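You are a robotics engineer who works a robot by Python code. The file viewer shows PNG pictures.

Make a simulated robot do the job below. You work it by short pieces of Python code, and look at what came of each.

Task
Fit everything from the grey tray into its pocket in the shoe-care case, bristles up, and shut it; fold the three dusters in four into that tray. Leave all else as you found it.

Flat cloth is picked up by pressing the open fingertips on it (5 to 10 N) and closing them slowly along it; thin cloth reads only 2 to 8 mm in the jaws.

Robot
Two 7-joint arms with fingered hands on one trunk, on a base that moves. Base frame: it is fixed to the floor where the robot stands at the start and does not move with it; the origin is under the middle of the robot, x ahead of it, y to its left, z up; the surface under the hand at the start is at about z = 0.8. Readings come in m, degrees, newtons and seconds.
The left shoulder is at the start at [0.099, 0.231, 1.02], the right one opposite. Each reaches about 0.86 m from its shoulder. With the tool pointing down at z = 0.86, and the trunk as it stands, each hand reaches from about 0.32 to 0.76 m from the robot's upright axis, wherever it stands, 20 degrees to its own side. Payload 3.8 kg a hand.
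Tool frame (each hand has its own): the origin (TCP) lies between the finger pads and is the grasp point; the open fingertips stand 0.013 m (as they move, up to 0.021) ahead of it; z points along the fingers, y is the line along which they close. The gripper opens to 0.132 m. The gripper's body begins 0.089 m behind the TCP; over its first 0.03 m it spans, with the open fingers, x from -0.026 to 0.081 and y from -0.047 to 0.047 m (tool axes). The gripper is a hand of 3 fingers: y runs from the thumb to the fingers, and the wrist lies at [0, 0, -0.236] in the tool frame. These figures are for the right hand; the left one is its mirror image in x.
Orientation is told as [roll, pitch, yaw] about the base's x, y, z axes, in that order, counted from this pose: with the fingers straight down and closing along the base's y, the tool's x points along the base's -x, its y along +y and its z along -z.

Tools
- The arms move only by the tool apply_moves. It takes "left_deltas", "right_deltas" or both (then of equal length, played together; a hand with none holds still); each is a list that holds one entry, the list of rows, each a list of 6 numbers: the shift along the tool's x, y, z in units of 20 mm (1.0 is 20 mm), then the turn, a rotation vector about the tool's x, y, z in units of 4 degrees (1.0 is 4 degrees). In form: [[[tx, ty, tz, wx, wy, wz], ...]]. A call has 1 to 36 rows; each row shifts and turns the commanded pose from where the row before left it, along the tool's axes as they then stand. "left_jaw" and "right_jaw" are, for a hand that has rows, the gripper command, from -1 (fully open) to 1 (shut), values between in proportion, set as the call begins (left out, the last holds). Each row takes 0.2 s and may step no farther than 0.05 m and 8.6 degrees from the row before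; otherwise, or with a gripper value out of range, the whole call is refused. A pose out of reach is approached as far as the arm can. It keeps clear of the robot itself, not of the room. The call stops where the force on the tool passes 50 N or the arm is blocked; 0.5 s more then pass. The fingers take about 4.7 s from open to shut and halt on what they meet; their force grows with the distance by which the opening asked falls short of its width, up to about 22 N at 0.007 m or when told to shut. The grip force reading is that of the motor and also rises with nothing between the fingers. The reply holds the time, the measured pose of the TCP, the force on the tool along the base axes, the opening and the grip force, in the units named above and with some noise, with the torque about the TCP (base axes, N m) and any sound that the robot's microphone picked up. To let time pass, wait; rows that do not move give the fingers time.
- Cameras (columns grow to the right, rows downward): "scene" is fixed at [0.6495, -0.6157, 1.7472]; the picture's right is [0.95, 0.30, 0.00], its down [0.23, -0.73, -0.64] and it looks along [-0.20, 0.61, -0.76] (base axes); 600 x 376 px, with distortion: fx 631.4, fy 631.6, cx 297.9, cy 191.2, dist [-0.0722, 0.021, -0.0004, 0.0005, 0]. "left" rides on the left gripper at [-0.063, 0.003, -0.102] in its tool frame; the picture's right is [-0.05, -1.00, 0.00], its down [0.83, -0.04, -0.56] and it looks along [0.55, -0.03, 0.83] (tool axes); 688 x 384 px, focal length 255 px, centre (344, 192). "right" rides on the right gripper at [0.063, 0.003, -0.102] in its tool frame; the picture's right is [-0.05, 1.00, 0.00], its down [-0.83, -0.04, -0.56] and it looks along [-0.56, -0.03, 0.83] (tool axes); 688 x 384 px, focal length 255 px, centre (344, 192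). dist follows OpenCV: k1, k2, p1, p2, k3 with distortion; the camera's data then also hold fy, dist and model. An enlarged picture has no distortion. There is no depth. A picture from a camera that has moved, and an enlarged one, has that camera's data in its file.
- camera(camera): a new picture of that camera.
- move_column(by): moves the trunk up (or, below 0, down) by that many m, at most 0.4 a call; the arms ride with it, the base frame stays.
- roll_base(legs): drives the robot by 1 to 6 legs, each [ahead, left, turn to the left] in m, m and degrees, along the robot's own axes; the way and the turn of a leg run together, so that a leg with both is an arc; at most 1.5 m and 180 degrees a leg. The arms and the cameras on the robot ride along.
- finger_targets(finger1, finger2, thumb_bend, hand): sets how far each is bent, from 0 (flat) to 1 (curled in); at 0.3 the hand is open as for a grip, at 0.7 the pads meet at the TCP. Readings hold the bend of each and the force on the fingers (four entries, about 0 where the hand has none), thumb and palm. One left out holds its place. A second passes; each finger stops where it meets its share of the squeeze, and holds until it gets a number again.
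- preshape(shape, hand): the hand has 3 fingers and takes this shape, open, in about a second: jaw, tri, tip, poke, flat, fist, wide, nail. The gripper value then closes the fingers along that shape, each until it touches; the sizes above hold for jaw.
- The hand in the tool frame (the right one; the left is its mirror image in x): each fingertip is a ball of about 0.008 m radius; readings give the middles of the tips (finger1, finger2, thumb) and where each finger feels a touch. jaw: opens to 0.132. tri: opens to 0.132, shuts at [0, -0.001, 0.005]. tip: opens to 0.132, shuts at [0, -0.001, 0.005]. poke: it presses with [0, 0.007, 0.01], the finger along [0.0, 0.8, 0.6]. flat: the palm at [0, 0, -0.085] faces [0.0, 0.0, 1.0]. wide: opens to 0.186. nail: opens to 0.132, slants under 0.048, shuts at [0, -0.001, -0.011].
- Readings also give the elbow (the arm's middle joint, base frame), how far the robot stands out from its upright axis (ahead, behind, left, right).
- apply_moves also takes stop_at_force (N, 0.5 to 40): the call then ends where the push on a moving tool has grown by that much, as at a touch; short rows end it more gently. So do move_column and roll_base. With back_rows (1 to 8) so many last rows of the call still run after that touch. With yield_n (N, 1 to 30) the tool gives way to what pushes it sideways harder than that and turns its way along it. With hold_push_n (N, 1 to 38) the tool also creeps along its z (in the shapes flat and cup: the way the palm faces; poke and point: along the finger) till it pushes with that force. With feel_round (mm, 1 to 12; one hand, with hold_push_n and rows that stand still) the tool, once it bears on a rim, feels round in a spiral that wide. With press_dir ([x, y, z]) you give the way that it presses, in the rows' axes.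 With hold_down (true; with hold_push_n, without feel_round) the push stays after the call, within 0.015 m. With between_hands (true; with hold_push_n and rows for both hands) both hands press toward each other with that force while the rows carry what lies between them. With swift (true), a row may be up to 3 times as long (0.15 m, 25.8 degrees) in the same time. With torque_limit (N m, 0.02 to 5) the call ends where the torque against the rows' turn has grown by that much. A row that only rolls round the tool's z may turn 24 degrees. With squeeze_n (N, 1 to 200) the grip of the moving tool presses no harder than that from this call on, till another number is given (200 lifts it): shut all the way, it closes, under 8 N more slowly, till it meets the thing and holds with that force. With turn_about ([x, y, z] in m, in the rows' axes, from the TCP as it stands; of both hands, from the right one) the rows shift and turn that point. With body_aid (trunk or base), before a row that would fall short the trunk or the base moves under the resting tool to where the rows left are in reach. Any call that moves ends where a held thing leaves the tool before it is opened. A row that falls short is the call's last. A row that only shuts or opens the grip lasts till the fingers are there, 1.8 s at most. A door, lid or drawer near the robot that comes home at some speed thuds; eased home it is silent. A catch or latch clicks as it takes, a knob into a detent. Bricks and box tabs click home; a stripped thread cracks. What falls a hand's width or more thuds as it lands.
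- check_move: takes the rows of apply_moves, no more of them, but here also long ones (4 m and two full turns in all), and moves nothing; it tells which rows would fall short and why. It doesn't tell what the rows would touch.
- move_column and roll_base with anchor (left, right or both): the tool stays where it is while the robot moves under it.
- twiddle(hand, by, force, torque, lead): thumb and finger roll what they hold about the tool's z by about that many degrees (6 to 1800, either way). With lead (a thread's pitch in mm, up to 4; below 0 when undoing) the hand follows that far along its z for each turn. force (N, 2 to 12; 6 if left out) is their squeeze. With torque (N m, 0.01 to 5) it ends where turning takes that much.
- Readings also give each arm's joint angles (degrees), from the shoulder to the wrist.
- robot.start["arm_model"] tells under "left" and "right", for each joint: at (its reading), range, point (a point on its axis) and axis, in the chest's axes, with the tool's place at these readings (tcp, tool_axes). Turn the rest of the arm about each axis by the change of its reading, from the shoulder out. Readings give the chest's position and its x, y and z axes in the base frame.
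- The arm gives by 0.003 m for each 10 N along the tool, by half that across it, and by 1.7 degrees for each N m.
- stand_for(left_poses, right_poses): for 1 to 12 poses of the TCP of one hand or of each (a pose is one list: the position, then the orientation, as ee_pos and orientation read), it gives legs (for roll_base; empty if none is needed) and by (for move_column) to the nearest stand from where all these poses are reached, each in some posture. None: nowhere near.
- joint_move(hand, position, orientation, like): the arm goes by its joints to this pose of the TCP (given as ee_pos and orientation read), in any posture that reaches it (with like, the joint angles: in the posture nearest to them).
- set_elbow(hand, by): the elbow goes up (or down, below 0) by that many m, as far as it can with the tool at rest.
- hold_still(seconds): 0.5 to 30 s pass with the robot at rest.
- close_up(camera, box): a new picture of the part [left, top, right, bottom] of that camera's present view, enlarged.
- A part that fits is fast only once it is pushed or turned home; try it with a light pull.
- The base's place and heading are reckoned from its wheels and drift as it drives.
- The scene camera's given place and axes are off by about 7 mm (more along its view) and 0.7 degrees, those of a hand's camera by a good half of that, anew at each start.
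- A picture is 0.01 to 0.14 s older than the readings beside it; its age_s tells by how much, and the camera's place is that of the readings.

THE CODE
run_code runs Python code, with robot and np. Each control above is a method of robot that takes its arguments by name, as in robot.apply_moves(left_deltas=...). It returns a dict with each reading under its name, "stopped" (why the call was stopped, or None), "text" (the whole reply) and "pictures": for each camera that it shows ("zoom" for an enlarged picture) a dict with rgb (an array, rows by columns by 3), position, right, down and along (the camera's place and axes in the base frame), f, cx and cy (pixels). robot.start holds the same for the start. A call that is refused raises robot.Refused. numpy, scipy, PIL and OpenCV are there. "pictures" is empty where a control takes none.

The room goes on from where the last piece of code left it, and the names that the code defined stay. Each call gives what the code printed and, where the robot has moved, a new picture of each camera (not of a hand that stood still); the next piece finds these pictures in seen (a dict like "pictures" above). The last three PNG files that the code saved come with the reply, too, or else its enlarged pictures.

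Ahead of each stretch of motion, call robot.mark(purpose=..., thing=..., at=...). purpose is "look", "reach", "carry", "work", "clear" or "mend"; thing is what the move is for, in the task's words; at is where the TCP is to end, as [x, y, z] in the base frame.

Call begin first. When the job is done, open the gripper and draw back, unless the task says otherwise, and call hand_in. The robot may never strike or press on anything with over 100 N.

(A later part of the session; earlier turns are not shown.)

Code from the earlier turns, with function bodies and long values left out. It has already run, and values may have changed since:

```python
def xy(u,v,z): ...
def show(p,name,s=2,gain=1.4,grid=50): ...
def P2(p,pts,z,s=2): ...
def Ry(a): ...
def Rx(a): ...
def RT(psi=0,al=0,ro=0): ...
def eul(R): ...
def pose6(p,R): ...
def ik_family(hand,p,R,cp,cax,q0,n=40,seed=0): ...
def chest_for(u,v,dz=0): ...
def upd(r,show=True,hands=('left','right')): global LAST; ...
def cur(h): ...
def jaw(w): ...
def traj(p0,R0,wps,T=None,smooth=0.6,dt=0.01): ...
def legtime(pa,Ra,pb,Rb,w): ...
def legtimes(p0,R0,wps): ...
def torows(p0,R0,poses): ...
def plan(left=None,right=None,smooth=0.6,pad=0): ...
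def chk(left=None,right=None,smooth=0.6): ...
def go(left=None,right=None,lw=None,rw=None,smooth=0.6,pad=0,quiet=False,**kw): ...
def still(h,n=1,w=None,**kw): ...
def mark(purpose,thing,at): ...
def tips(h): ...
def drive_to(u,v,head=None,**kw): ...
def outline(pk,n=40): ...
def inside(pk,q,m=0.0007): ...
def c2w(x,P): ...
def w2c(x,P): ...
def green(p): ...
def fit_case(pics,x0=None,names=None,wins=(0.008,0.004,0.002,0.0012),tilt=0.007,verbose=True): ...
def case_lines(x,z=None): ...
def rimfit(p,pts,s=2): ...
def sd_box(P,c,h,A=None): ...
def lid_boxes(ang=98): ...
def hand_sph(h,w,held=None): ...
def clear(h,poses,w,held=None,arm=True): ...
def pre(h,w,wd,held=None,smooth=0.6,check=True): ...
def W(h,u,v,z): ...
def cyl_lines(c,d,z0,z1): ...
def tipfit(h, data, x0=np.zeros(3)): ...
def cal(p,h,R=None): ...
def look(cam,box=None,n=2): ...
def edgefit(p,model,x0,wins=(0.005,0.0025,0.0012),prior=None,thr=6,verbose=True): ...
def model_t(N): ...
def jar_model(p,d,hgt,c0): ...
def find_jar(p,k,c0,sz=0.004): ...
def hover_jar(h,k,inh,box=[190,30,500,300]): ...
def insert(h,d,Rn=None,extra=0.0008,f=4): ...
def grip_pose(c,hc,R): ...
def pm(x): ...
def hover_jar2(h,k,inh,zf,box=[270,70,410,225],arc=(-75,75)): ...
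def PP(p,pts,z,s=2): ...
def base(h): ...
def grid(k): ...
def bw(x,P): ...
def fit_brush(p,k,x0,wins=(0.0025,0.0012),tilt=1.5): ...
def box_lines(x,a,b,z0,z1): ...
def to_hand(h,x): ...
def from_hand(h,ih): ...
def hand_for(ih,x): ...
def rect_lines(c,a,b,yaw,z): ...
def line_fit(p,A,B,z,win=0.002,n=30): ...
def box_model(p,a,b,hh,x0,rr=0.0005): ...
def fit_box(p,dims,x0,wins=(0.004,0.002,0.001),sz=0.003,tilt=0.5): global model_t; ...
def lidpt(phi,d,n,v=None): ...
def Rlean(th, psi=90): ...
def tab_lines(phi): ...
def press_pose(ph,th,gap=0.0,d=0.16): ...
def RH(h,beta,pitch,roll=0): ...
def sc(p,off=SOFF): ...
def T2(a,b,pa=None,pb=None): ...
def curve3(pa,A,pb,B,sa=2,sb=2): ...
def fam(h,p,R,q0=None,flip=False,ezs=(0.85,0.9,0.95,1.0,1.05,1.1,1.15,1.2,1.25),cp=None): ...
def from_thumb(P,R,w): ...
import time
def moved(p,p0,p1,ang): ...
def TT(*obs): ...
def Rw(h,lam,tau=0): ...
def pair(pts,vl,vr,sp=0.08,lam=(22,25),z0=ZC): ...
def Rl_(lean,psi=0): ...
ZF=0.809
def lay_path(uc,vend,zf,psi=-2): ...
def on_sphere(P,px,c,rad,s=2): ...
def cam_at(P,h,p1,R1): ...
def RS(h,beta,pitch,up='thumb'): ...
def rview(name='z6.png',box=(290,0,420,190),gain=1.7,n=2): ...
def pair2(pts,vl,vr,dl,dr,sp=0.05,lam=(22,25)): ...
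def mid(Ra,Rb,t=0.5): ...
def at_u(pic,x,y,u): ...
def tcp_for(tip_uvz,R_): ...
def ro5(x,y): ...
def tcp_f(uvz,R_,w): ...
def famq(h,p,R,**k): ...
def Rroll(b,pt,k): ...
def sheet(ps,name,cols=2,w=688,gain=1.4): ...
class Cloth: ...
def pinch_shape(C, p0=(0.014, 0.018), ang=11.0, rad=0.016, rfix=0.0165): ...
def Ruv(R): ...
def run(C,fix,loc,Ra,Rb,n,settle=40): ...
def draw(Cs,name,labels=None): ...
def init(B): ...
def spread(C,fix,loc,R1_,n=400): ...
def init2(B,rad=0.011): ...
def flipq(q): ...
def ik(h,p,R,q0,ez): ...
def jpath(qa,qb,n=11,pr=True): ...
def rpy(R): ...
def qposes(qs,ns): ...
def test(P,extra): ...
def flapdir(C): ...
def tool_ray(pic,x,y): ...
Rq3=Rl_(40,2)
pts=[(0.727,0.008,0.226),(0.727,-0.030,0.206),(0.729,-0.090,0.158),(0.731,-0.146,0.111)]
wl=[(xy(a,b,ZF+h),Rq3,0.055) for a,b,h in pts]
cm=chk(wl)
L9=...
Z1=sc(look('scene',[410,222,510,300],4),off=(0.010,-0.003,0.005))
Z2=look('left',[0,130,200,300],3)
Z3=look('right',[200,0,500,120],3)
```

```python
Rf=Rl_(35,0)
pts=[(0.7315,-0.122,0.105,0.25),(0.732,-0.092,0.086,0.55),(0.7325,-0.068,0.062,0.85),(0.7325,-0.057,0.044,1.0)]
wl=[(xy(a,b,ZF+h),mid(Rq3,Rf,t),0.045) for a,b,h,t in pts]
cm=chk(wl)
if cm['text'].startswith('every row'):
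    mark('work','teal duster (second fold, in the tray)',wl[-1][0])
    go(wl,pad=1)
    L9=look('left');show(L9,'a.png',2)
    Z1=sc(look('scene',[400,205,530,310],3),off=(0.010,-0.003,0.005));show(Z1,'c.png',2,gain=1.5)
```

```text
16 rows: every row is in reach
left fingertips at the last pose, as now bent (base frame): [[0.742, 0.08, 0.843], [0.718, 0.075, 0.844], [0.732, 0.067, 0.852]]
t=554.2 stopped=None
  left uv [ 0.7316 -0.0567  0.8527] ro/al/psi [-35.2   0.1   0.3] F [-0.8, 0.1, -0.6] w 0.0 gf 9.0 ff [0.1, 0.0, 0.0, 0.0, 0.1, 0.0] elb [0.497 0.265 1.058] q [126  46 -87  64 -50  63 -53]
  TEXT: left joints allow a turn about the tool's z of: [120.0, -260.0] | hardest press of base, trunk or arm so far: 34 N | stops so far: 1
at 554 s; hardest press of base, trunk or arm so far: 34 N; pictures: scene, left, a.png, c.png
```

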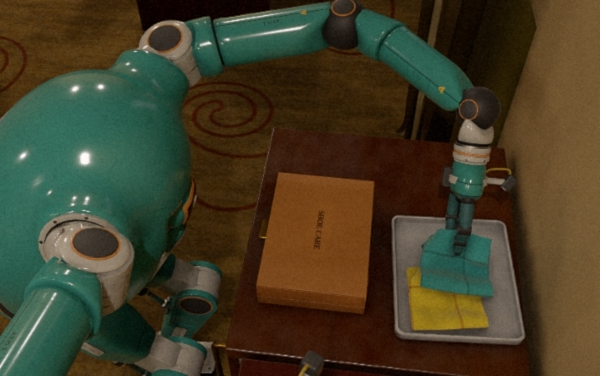

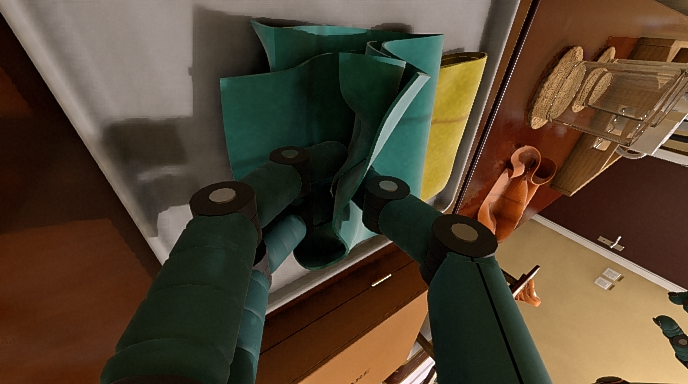

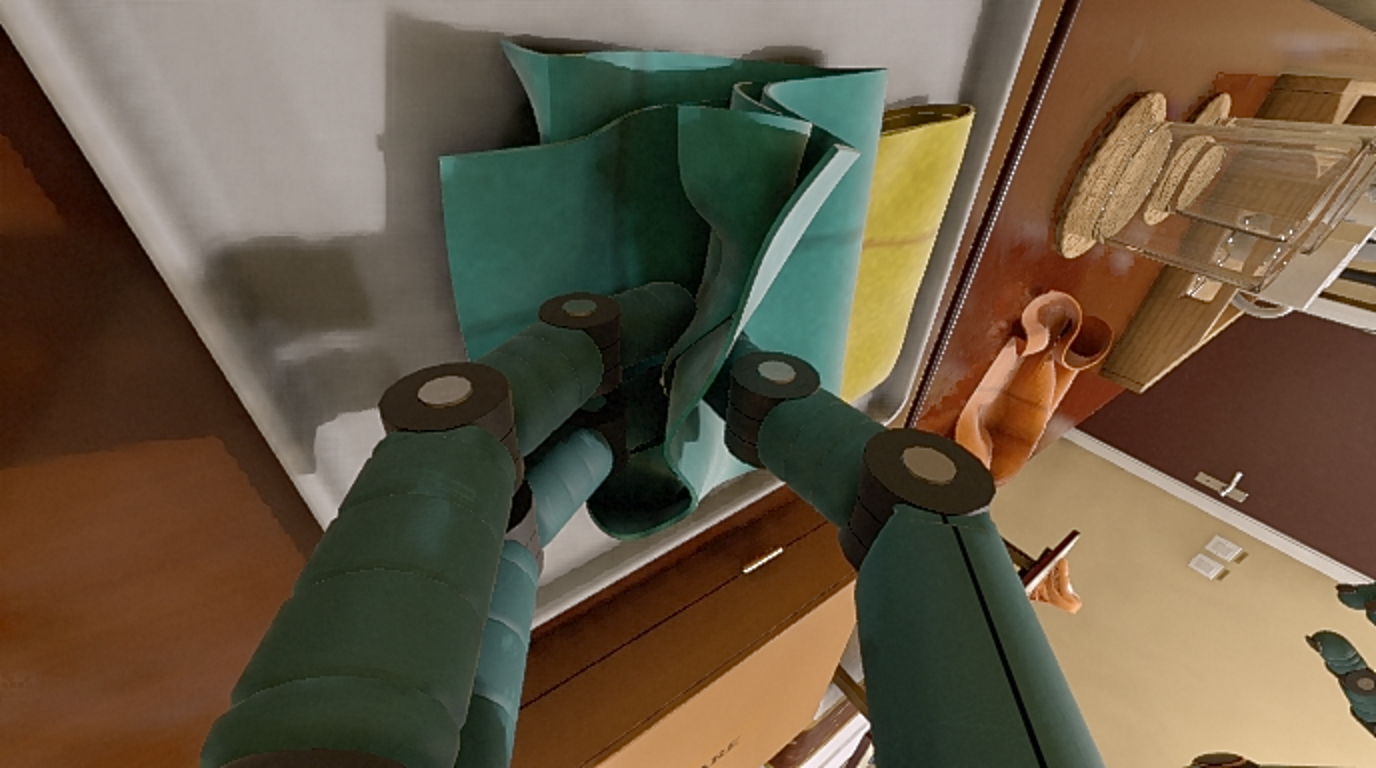

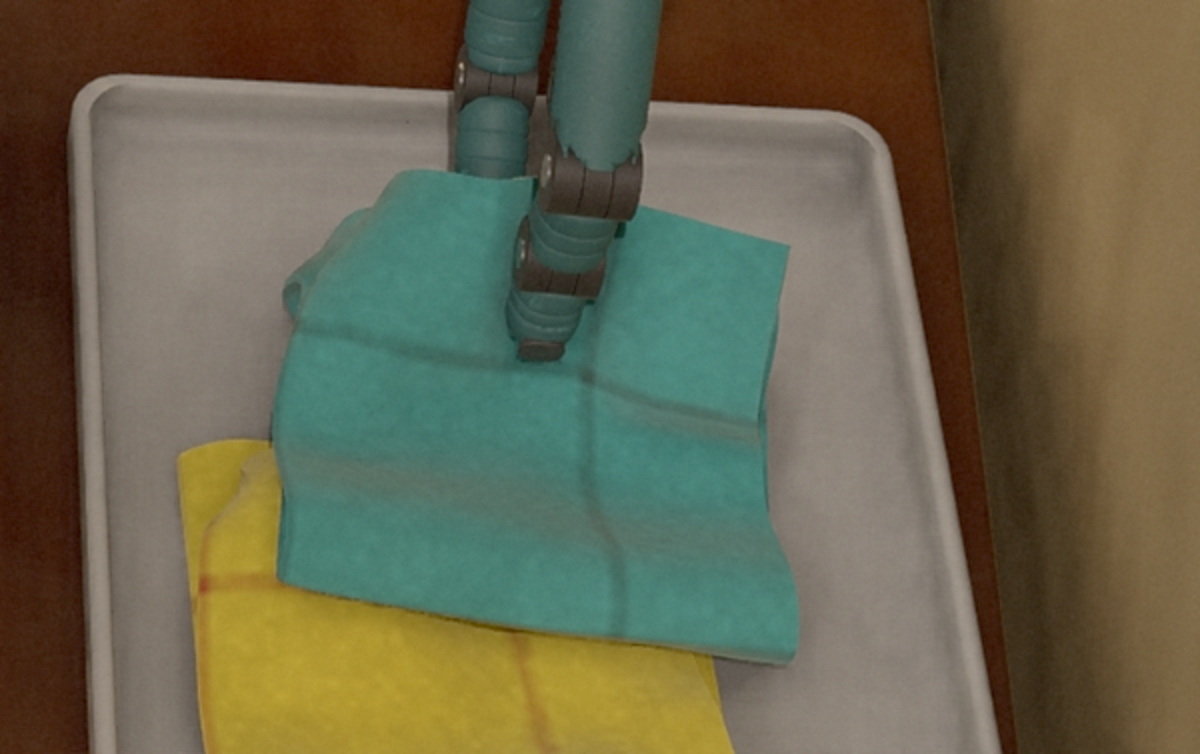

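```python
Z2=look('left',[190,0,400,117],4);show(Z2,'a.png',2,gain=1.7)
print('bottom corner',P2(L9,[(503,38),(528,90),(540,140)],0.812),P2(L9,[(503,38),(528,90),(540,140)],0.82))
print('inner corner',P2(L9,[(440,157),(447,260),(466,358)],0.813),P2(L9,[(440,157),(447,260),(466,358)],0.82))
p,R=cur('left')
print('top corner',TT((L9,858,152),(Z1,790,246)))
print('fold far',TT((L9,887,69),(Z1,797,655)))
print('fold',P2(Z1,[(280,580),(615,637),(795,660)],0.828))
Z3=sc(look('scene',[412,228,452,262],4),off=(0.010,-0.003,0.005));show(Z3,'c.png',2,gain=1.6)
```

```text
bottom corner [[ 0.7948 -0.0371  0.812 ]
 [ 0.786  -0.041   0.812 ]
 [ 0.7764 -0.0426  0.812 ]] [[ 0.7949 -0.0344  0.82  ]
 [ 0.7867 -0.0381  0.82  ]
 [ 0.7777 -0.0396  0.82  ]]
inner corner [[ 0.7742 -0.0211  0.813 ]
 [ 0.7532 -0.0184  0.813 ]
 [ 0.7281 -0.018   0.813 ]] [[ 0.7755 -0.0197  0.82  ]
 [ 0.7557 -0.0171  0.82  ]
 [ 0.7321 -0.0168  0.82  ]]
top corner (array([ 0.7854, -0.0626,  0.8819]), [0.0008, 0.0008], array([-0.0537, -0.0219, -0.0204]))
fold far (array([ 0.7944, -0.141 ,  0.8257]), [0.0011, 0.0011], array([-0.0624, -0.0537,  0.0707]))
fold [[ 0.6733 -0.1373  0.828 ]
 [ 0.7523 -0.143   0.828 ]
 [ 0.7943 -0.1439  0.828 ]]
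at 554 s; hardest press of base, trunk or arm so far: 34 N; pictures: a.png, c.png
```

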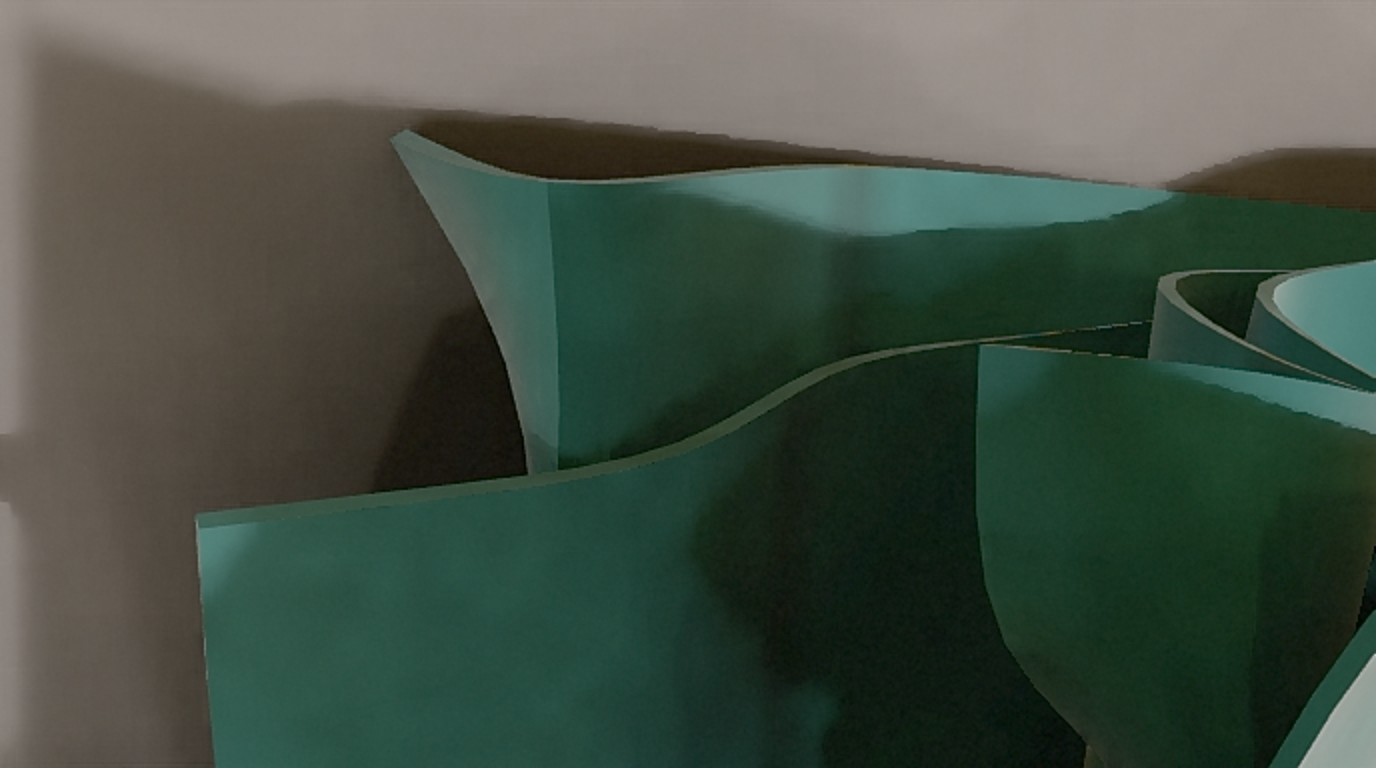

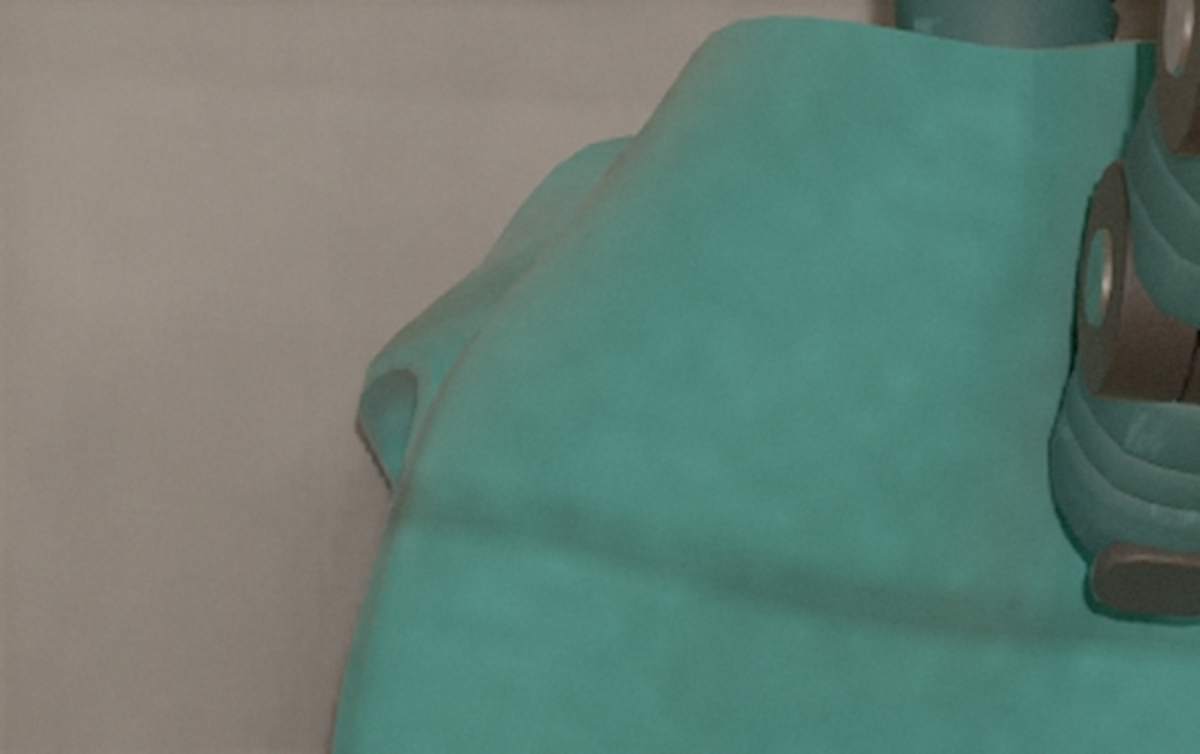

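```python
Rq=Rl_(40,0)
pts=[(0.732,-0.075,0.09,0.3),(0.731,-0.082,0.14,0.7),(0.729,-0.058,0.19,1),(0.727,-0.012,0.24,1),(0.726,0.022,0.272,1)]
wl=[(xy(a,b,ZF+h),mid(Rf,Rq,t),0.075) for a,b,h,t in pts]
cm=chk(wl)
if cm['text'].startswith('every row'):
    mark('mend','teal duster (tucked end)',wl[-1][0])
    go(wl,pad=2)
    L9=look('left',[170,0,400,180],3);show(L9,'a.png',2,gain=1.6)
    Z1=sc(look('scene',[400,160,540,300],3),off=(0.010,-0.003,0.005));show(Z1,'c.png',2,gain=1.5)
```

```text
21 rows: every row is in reach
left fingertips at the last pose, as now bent (base frame): [[0.723, 0.155, 1.072], [0.7, 0.15, 1.072], [0.713, 0.143, 1.081]]
t=558.9 stopped=None
  left uv [0.7267 0.0205 1.0814] ro/al/psi [-39.6  -0.1  -0.1] F [-1.0, 0.2, -0.8] w 0.0 gf 8.7 ff [0.1, 0.0, 0.0, 0.0, 0.0, 0.0] elb [0.468 0.27  1.149] q [142  51 -80  45 -43  91 -56]
  TEXT: left joints allow a turn about the tool's z of: [120.0, -240.0] | hardest press of base, trunk or arm so far: 34 N | stops so far: 1
at 560 s; hardest press of base, trunk or arm so far: 34 N; pictures: scene, left, a.png, c.png
```

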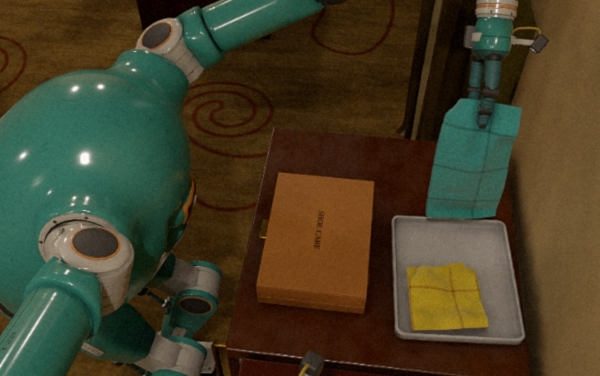

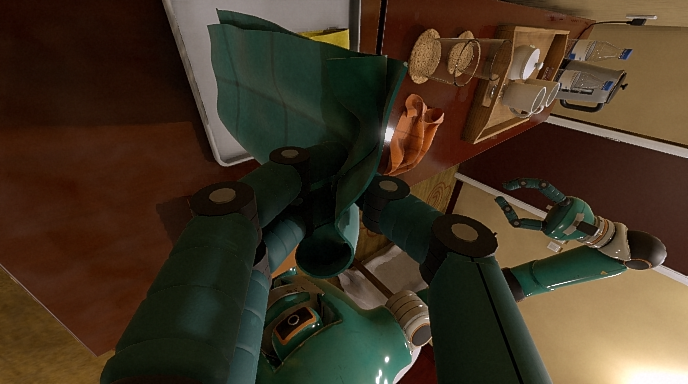

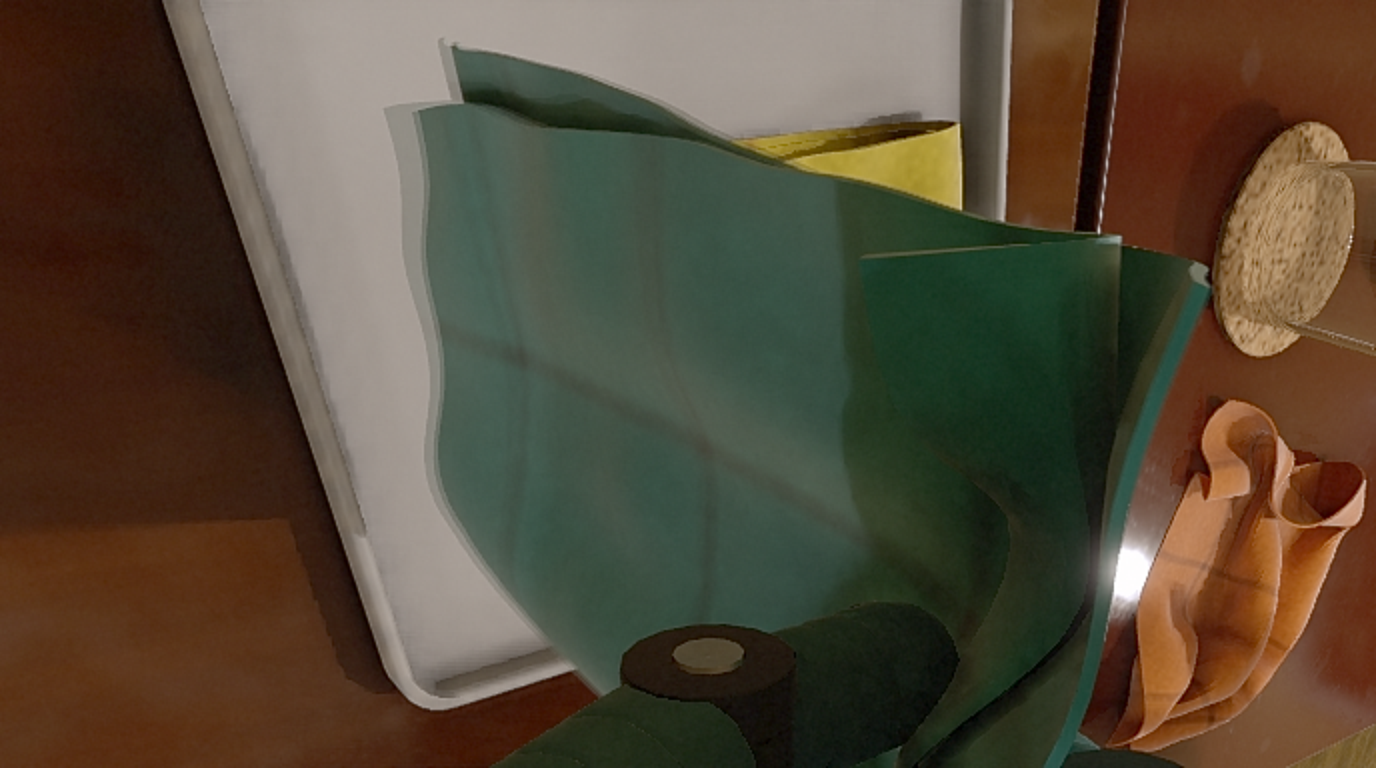

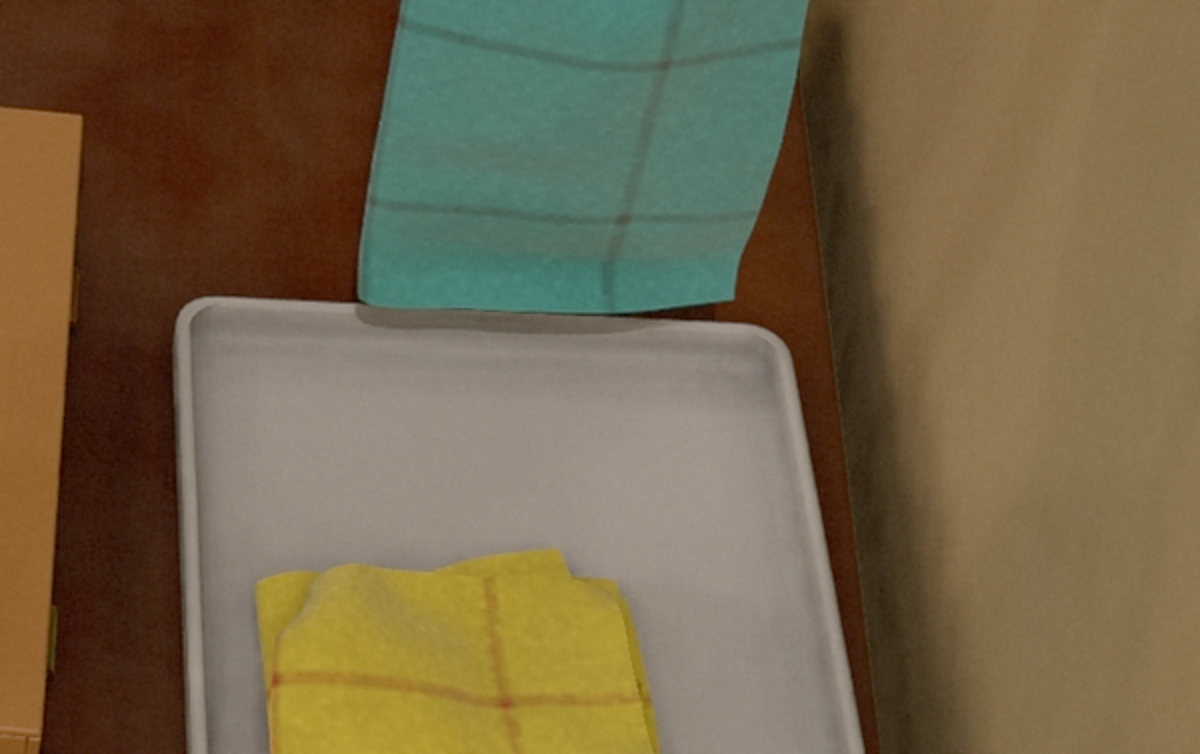

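```python
time.sleep(1.0)
L9=look('left',[170,0,400,180],3);show(L9,'a.png',2,gain=1.6)
Z1=sc(look('scene',[400,160,540,300],3),off=(0.010,-0.003,0.005));show(Z1,'c.png',2,gain=1.5)
```

```text
at 560 s; hardest press of base, trunk or arm so far: 34 N; pictures: a.png, c.png
```

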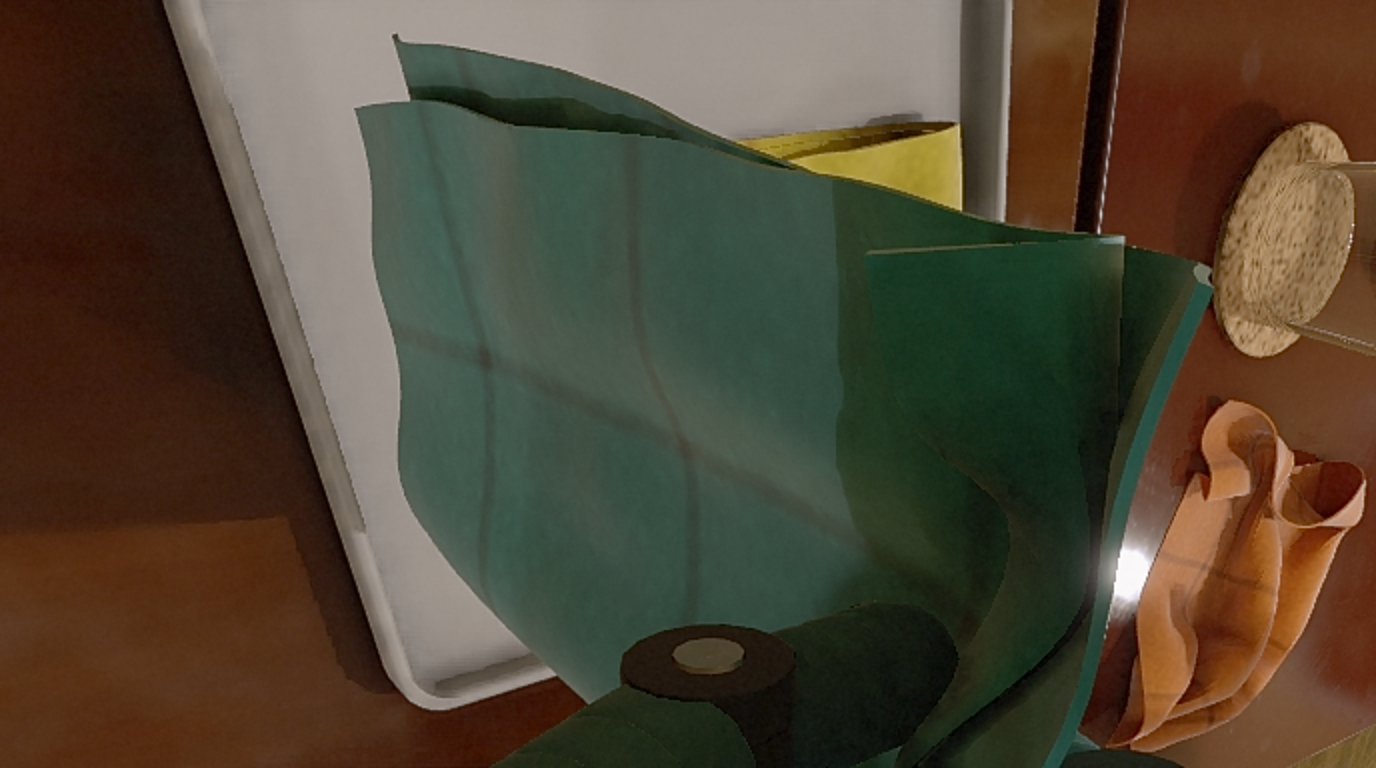

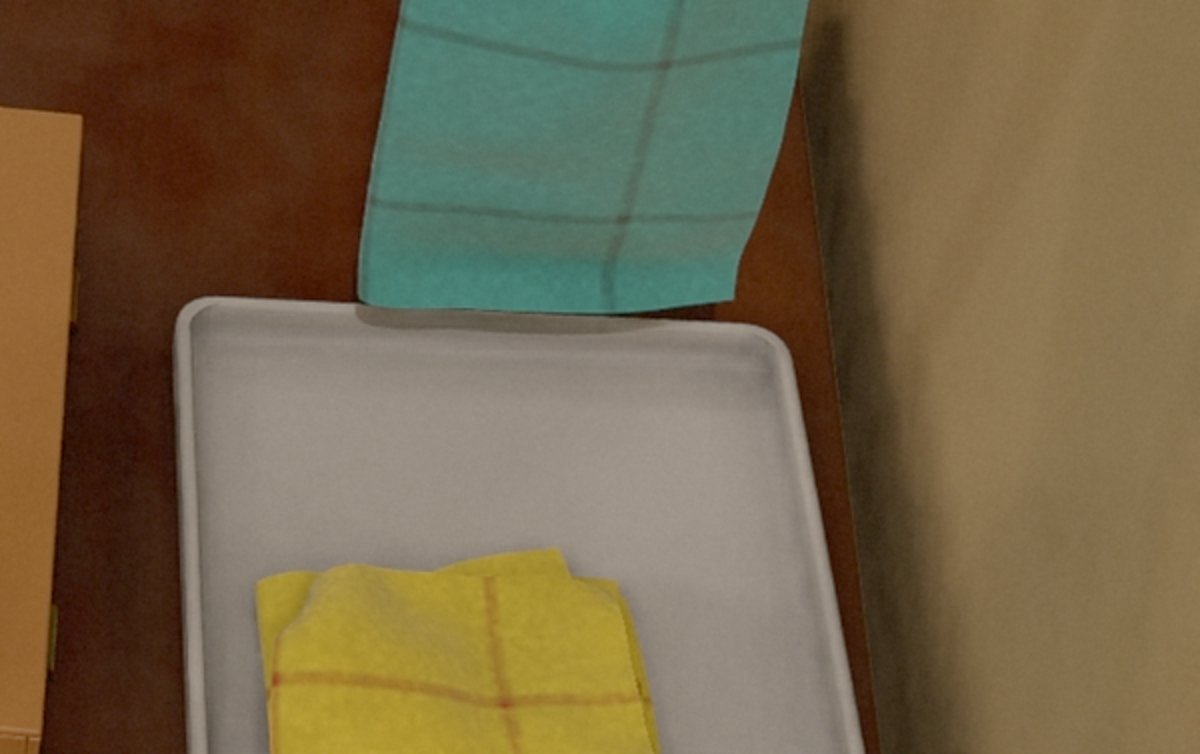

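```python
p,R=cur('left')
print('outer far corner',TT((L9,396,36),(Z1,734,299)))
print('near',TT((L9,408,500),(Z1,360,295)))
print('near stripe',TT((L9,484,600),(Z1,369,201)))
for i in range(3):
    q=look('left',[170,0,400,180],1);a=np.asarray(q['rgb'],float)
    g=(a[...,1]>a[...,0]*1.3)
    print([int(np.argmax(g[r]))*2 for r in (30,70,150,230)]);time.sleep(0.15)
```

```text
outer far corner (array([ 0.7966, -0.0032,  0.8737]), [0.0015, 0.0015], array([-0.0696,  0.1143,  0.1751]))
near (array([0.6859, 0.0078, 0.8384]), [0.0059, 0.0059], array([0.0413, 0.145 , 0.1954]))
near stripe (array([0.6781, 0.0075, 0.8905]), [0.0029, 0.0029], array([0.049 , 0.1115, 0.1554]))
[408, 396, 388, 402]
[410, 394, 394, 406]
[408, 390, 388, 402]
at 560 s; hardest press of base, trunk or arm so far: 34 N; pictures: 1331_zoom.png, 1332_zoom.png, 1333_zoom.png
```

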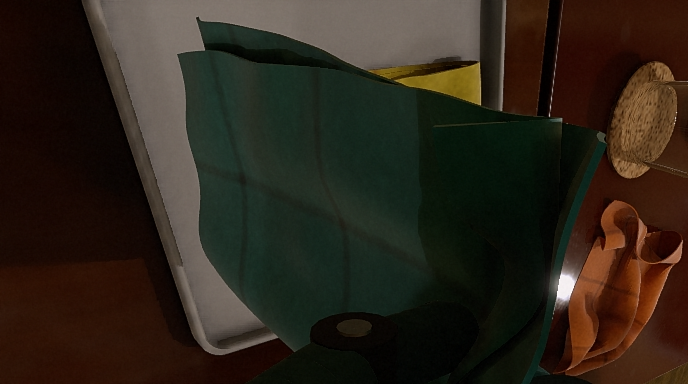

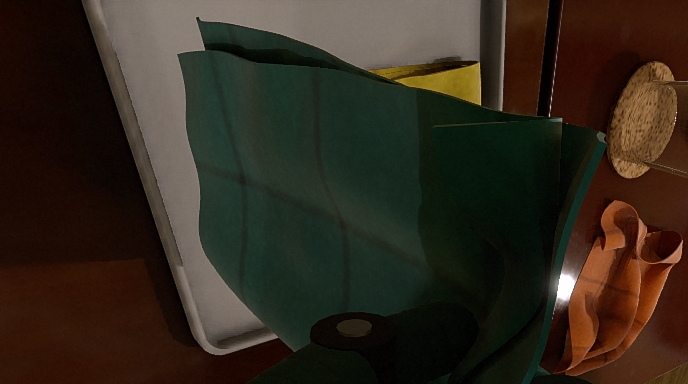

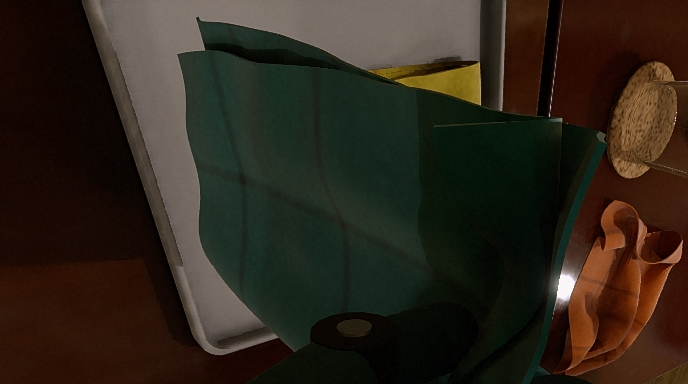

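```python
pts=[(0.726,0.010,0.243),(0.727,-0.030,0.220),(0.728,-0.060,0.200),(0.729,-0.106,0.159),(0.731,-0.156,0.111)]
wl=[(xy(a,b,ZF+h),Rq,0.05) for a,b,h in pts]
cm=chk(wl)
if cm['text'].startswith('every row'):
    mark('work','teal duster (second fold, in the tray)',wl[-1][0])
    go(wl,pad=1,smooth=0.4)
    L9=look('left');show(L9,'a.png',2)
    Z1=sc(look('scene',[410,222,510,300],4),off=(0.010,-0.003,0.005));show(Z1,'c.png',2,gain=1.5)
```

```text
28 rows: every row is in reach
left fingertips at the last pose, as now bent (base frame): [[0.759, -0.019, 0.911], [0.735, -0.024, 0.911], [0.749, -0.031, 0.92]]
t=565.2 stopped=None
  left uv [ 0.7313 -0.1563  0.9202] ro/al/psi [-40.   -0.2  -0.2] F [-1.0, 0.3, -0.5] w 0.0 gf 9.4 ff [0.0, 0.0, 0.0, 0.0, 0.1, 0.0] elb [0.503 0.187 1.077] q [132  33 -83  51 -48  66 -50]
  TEXT: left joints allow a turn about the tool's z of: [120.0, -250.0] | hardest press of base, trunk or arm so far: 34 N | stops so far: 1
at 565 s; hardest press of base, trunk or arm so far: 34 N; pictures: scene, left, a.png, c.png
```

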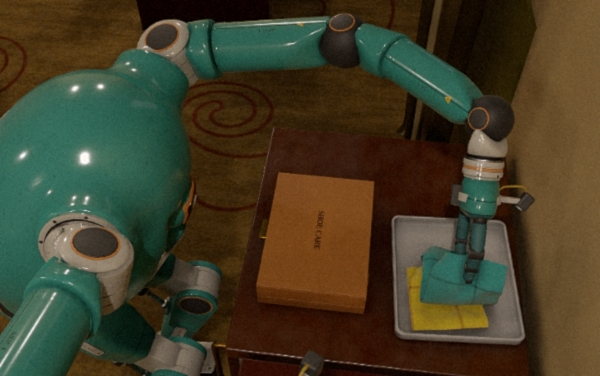

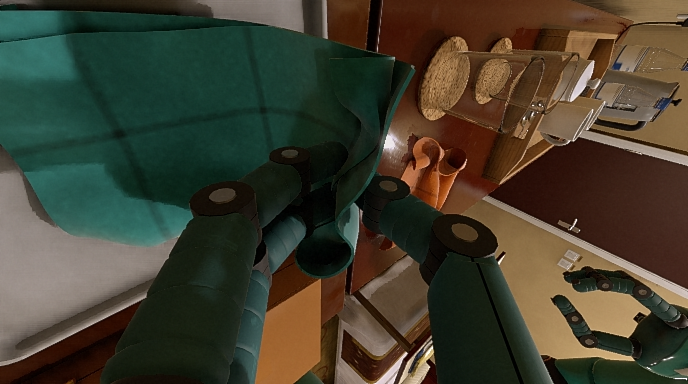

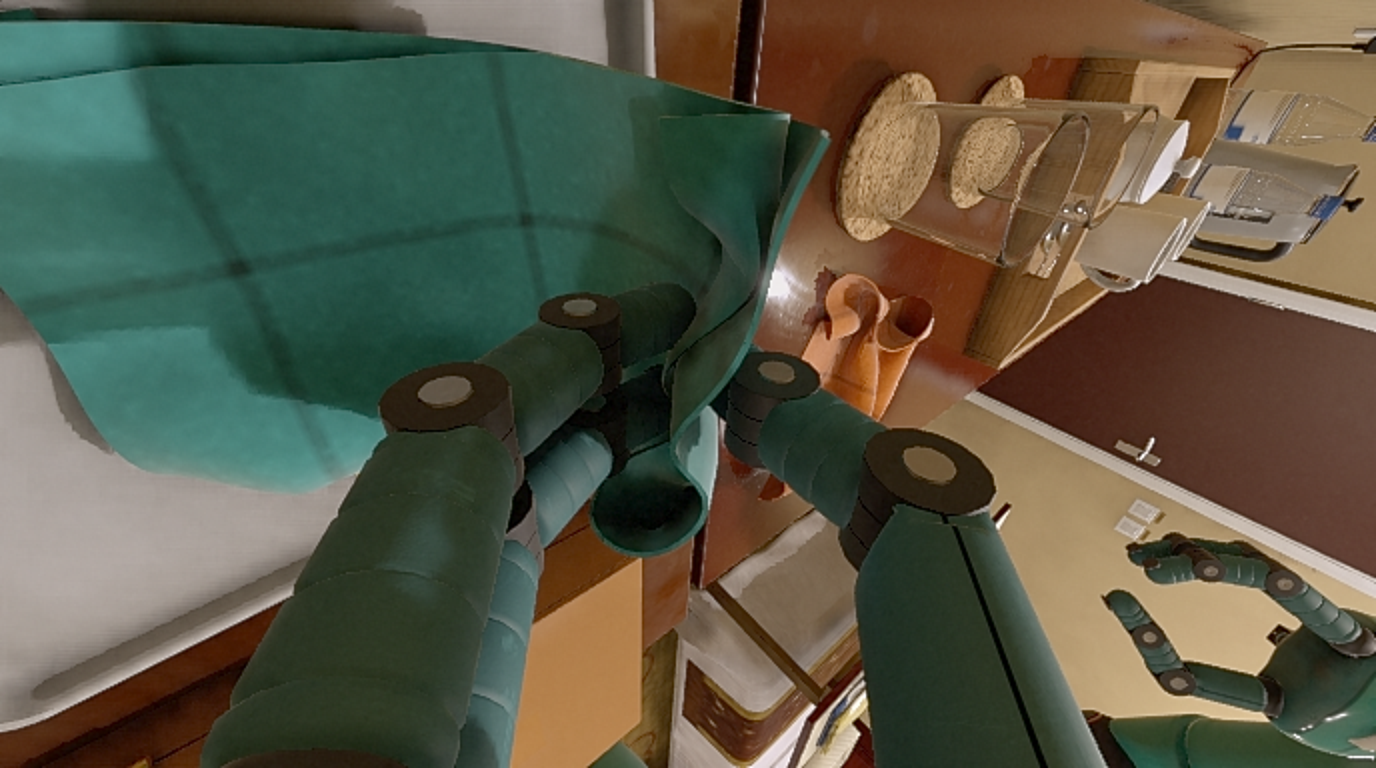

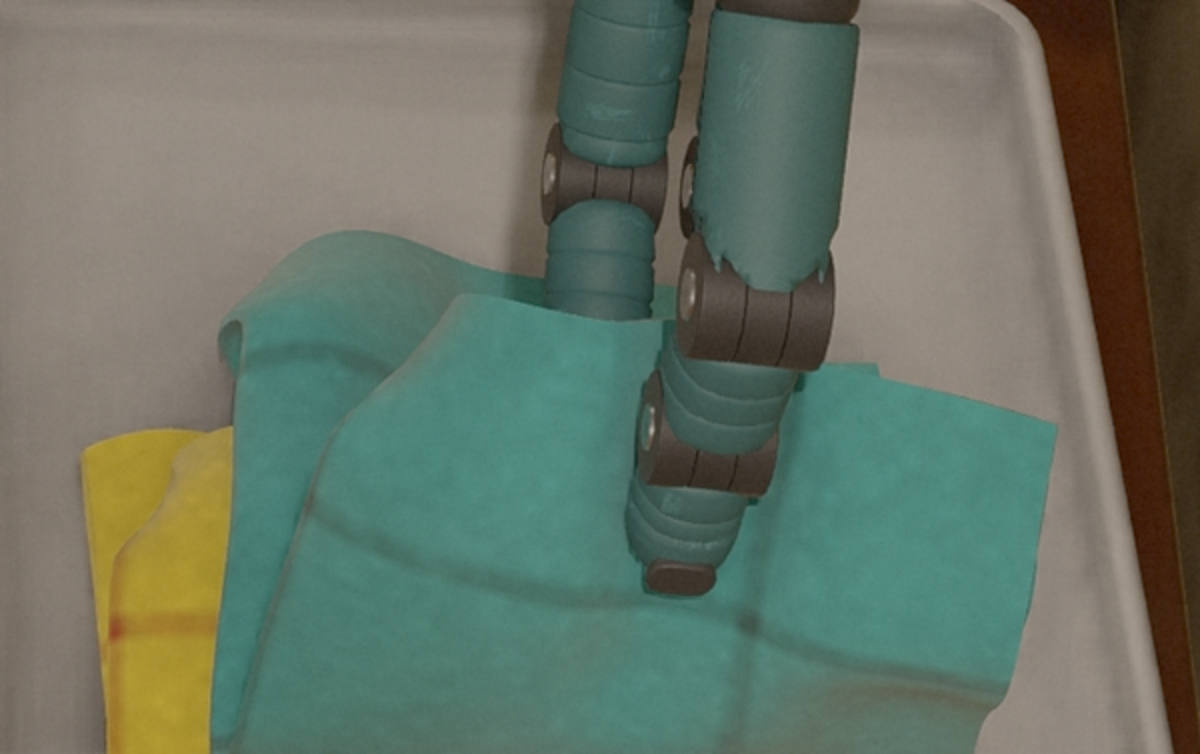

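```python
Z2=look('left',[0,0,130,73],4);show(Z2,'a.png',2,gain=1.7)
Z4=look('left',[0,120,230,260],4);show(Z4,'b.png',2,gain=1.7)
Z3=sc(look('scene',[412,235,462,275],4),off=(0.010,-0.003,0.005));show(Z3,'c.png',2,gain=1.6)
for z in (0.811,0.818,0.825): print(z,P2(Z1,[(220,335),(350,231),(470,268),(540,279),(665,285),(810,362),(877,364)],z))
print('cross L',P2(L9,[(238,268),(527,220)],0.82))
print('end L',P2(L9,[(0,290),(50,350),(110,452)],0.815))
```

```text
0.811 [[ 0.6757 -0.0641  0.811 ]
 [ 0.7002 -0.0369  0.811 ]
 [ 0.7227 -0.0427  0.811 ]
 [ 0.7358 -0.0435  0.811 ]
 [ 0.7592 -0.0419  0.811 ]
 [ 0.7853 -0.0561  0.811 ]
 [ 0.7977 -0.055   0.811 ]]
0.818 [[ 0.6747 -0.069   0.818 ]
 [ 0.699  -0.0421  0.818 ]
 [ 0.7213 -0.0478  0.818 ]
 [ 0.7343 -0.0486  0.818 ]
 [ 0.7575 -0.047   0.818 ]
 [ 0.7835 -0.0611  0.818 ]
 [ 0.7958 -0.06    0.818 ]]
0.825 [[ 0.6737 -0.0739  0.825 ]
 [ 0.6978 -0.0472  0.825 ]
 [ 0.7199 -0.0528  0.825 ]
 [ 0.7328 -0.0537  0.825 ]
 [ 0.7559 -0.0521  0.825 ]
 [ 0.7816 -0.0661  0.825 ]
 [ 0.7939 -0.065   0.825 ]]
cross L [[ 0.7403 -0.0848  0.82  ]
 [ 0.7411 -0.1661  0.82  ]]
end L [[ 0.7422 -0.0434  0.815 ]
 [ 0.7265 -0.0441  0.815 ]
 [ 0.6953 -0.0416  0.815 ]]
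at 565 s; hardest press of base, trunk or arm so far: 34 N; pictures: a.png, b.png, c.png
```

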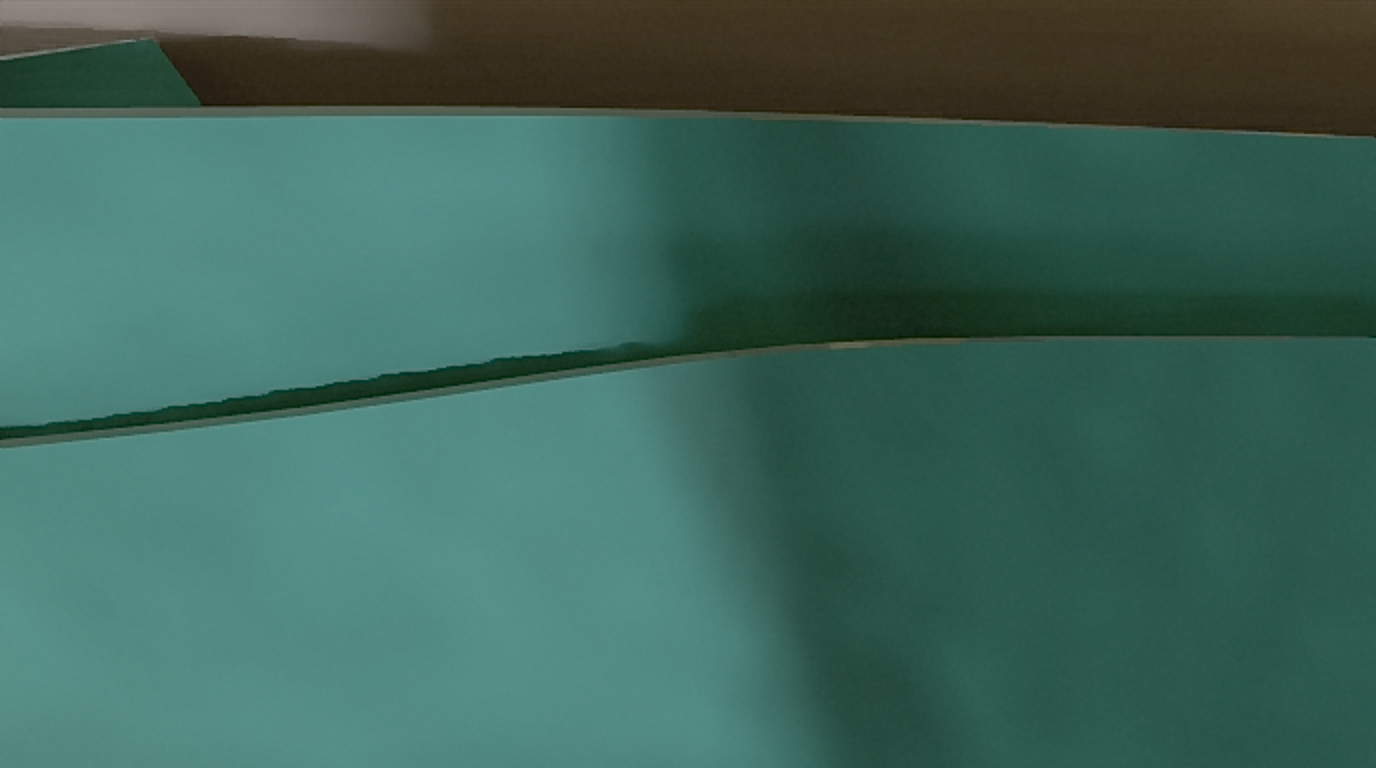

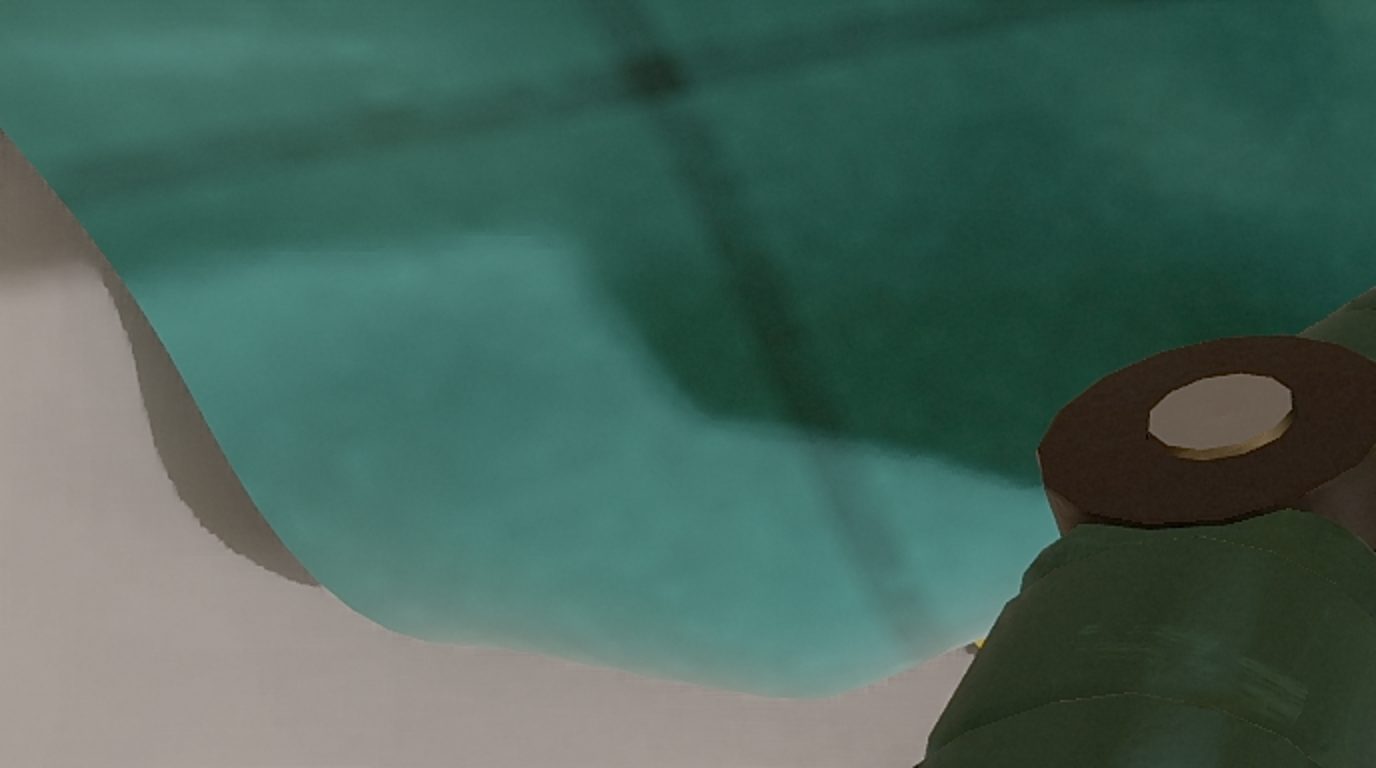

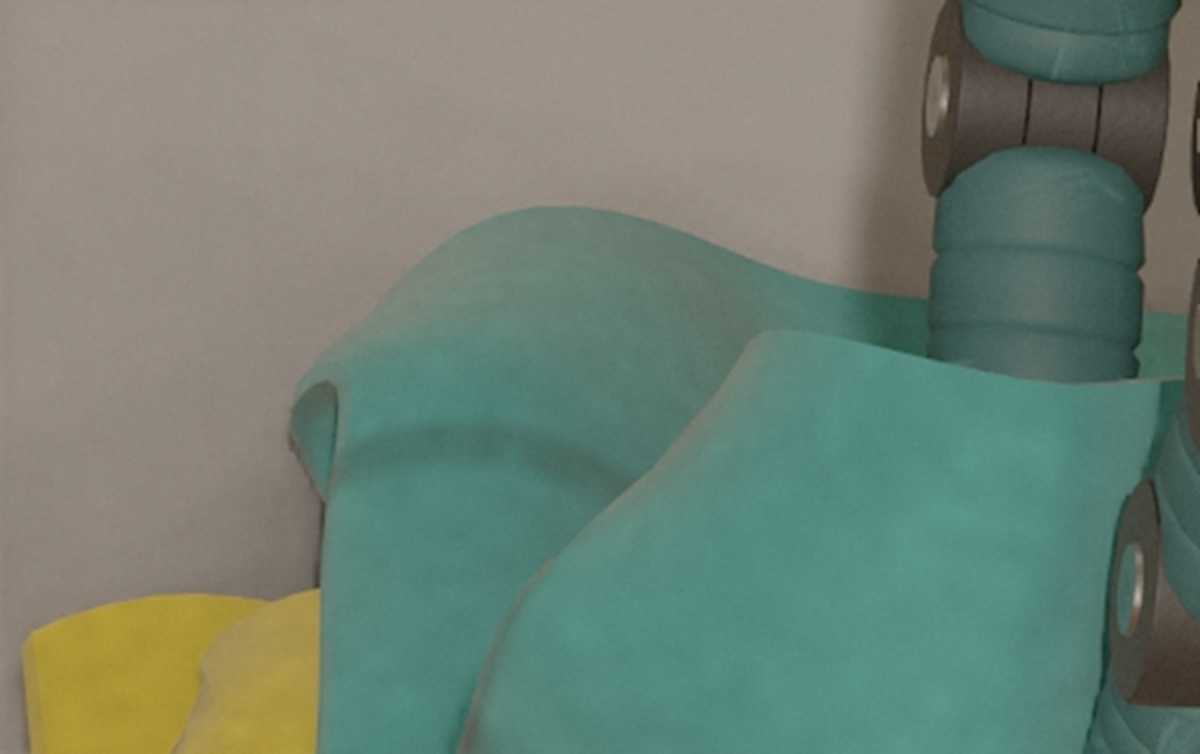

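```python
wl=[(xy(0.731,-0.19,ZF+0.108),Rq,0.05),(xy(0.730,-0.226,ZF+0.105),Rq,0.035)]
cm=chk(wl)
if cm['text'].startswith('every row'):
    mark('mend','teal duster (tucked end)',wl[-1][0])
    go(wl,pad=1,smooth=0.4)
    L9=look('left');show(L9,'a.png',2)
    Z1=sc(look('scene',[400,235,520,335],4),off=(0.010,-0.003,0.005));show(Z1,'c.png',2,gain=1.5)
```

```text
12 rows: every row is in reach
left fingertips at the last pose, as now bent (base frame): [[0.77, -0.088, 0.905], [0.746, -0.093, 0.905], [0.76, -0.1, 0.914]]
t=568.0 stopped=None
  left uv [ 0.7294 -0.226   0.9145] ro/al/psi [-40.1   0.2  -0.2] F [-0.9, 0.3, -0.4] w 0.0 gf 9.0 ff [0.1, 0.0, 0.0, 0.0, 0.0, 0.0] elb [0.493 0.106 1.066] q [133  19 -82  33 -48  68 -52]
  TEXT: left joints allow a turn about the tool's z of: [120.0, -230.0] | hardest press of base, trunk or arm so far: 34 N | stops so far: 1
at 568 s; hardest press of base, trunk or arm so far: 34 N; pictures: scene, left, a.png, c.png
```

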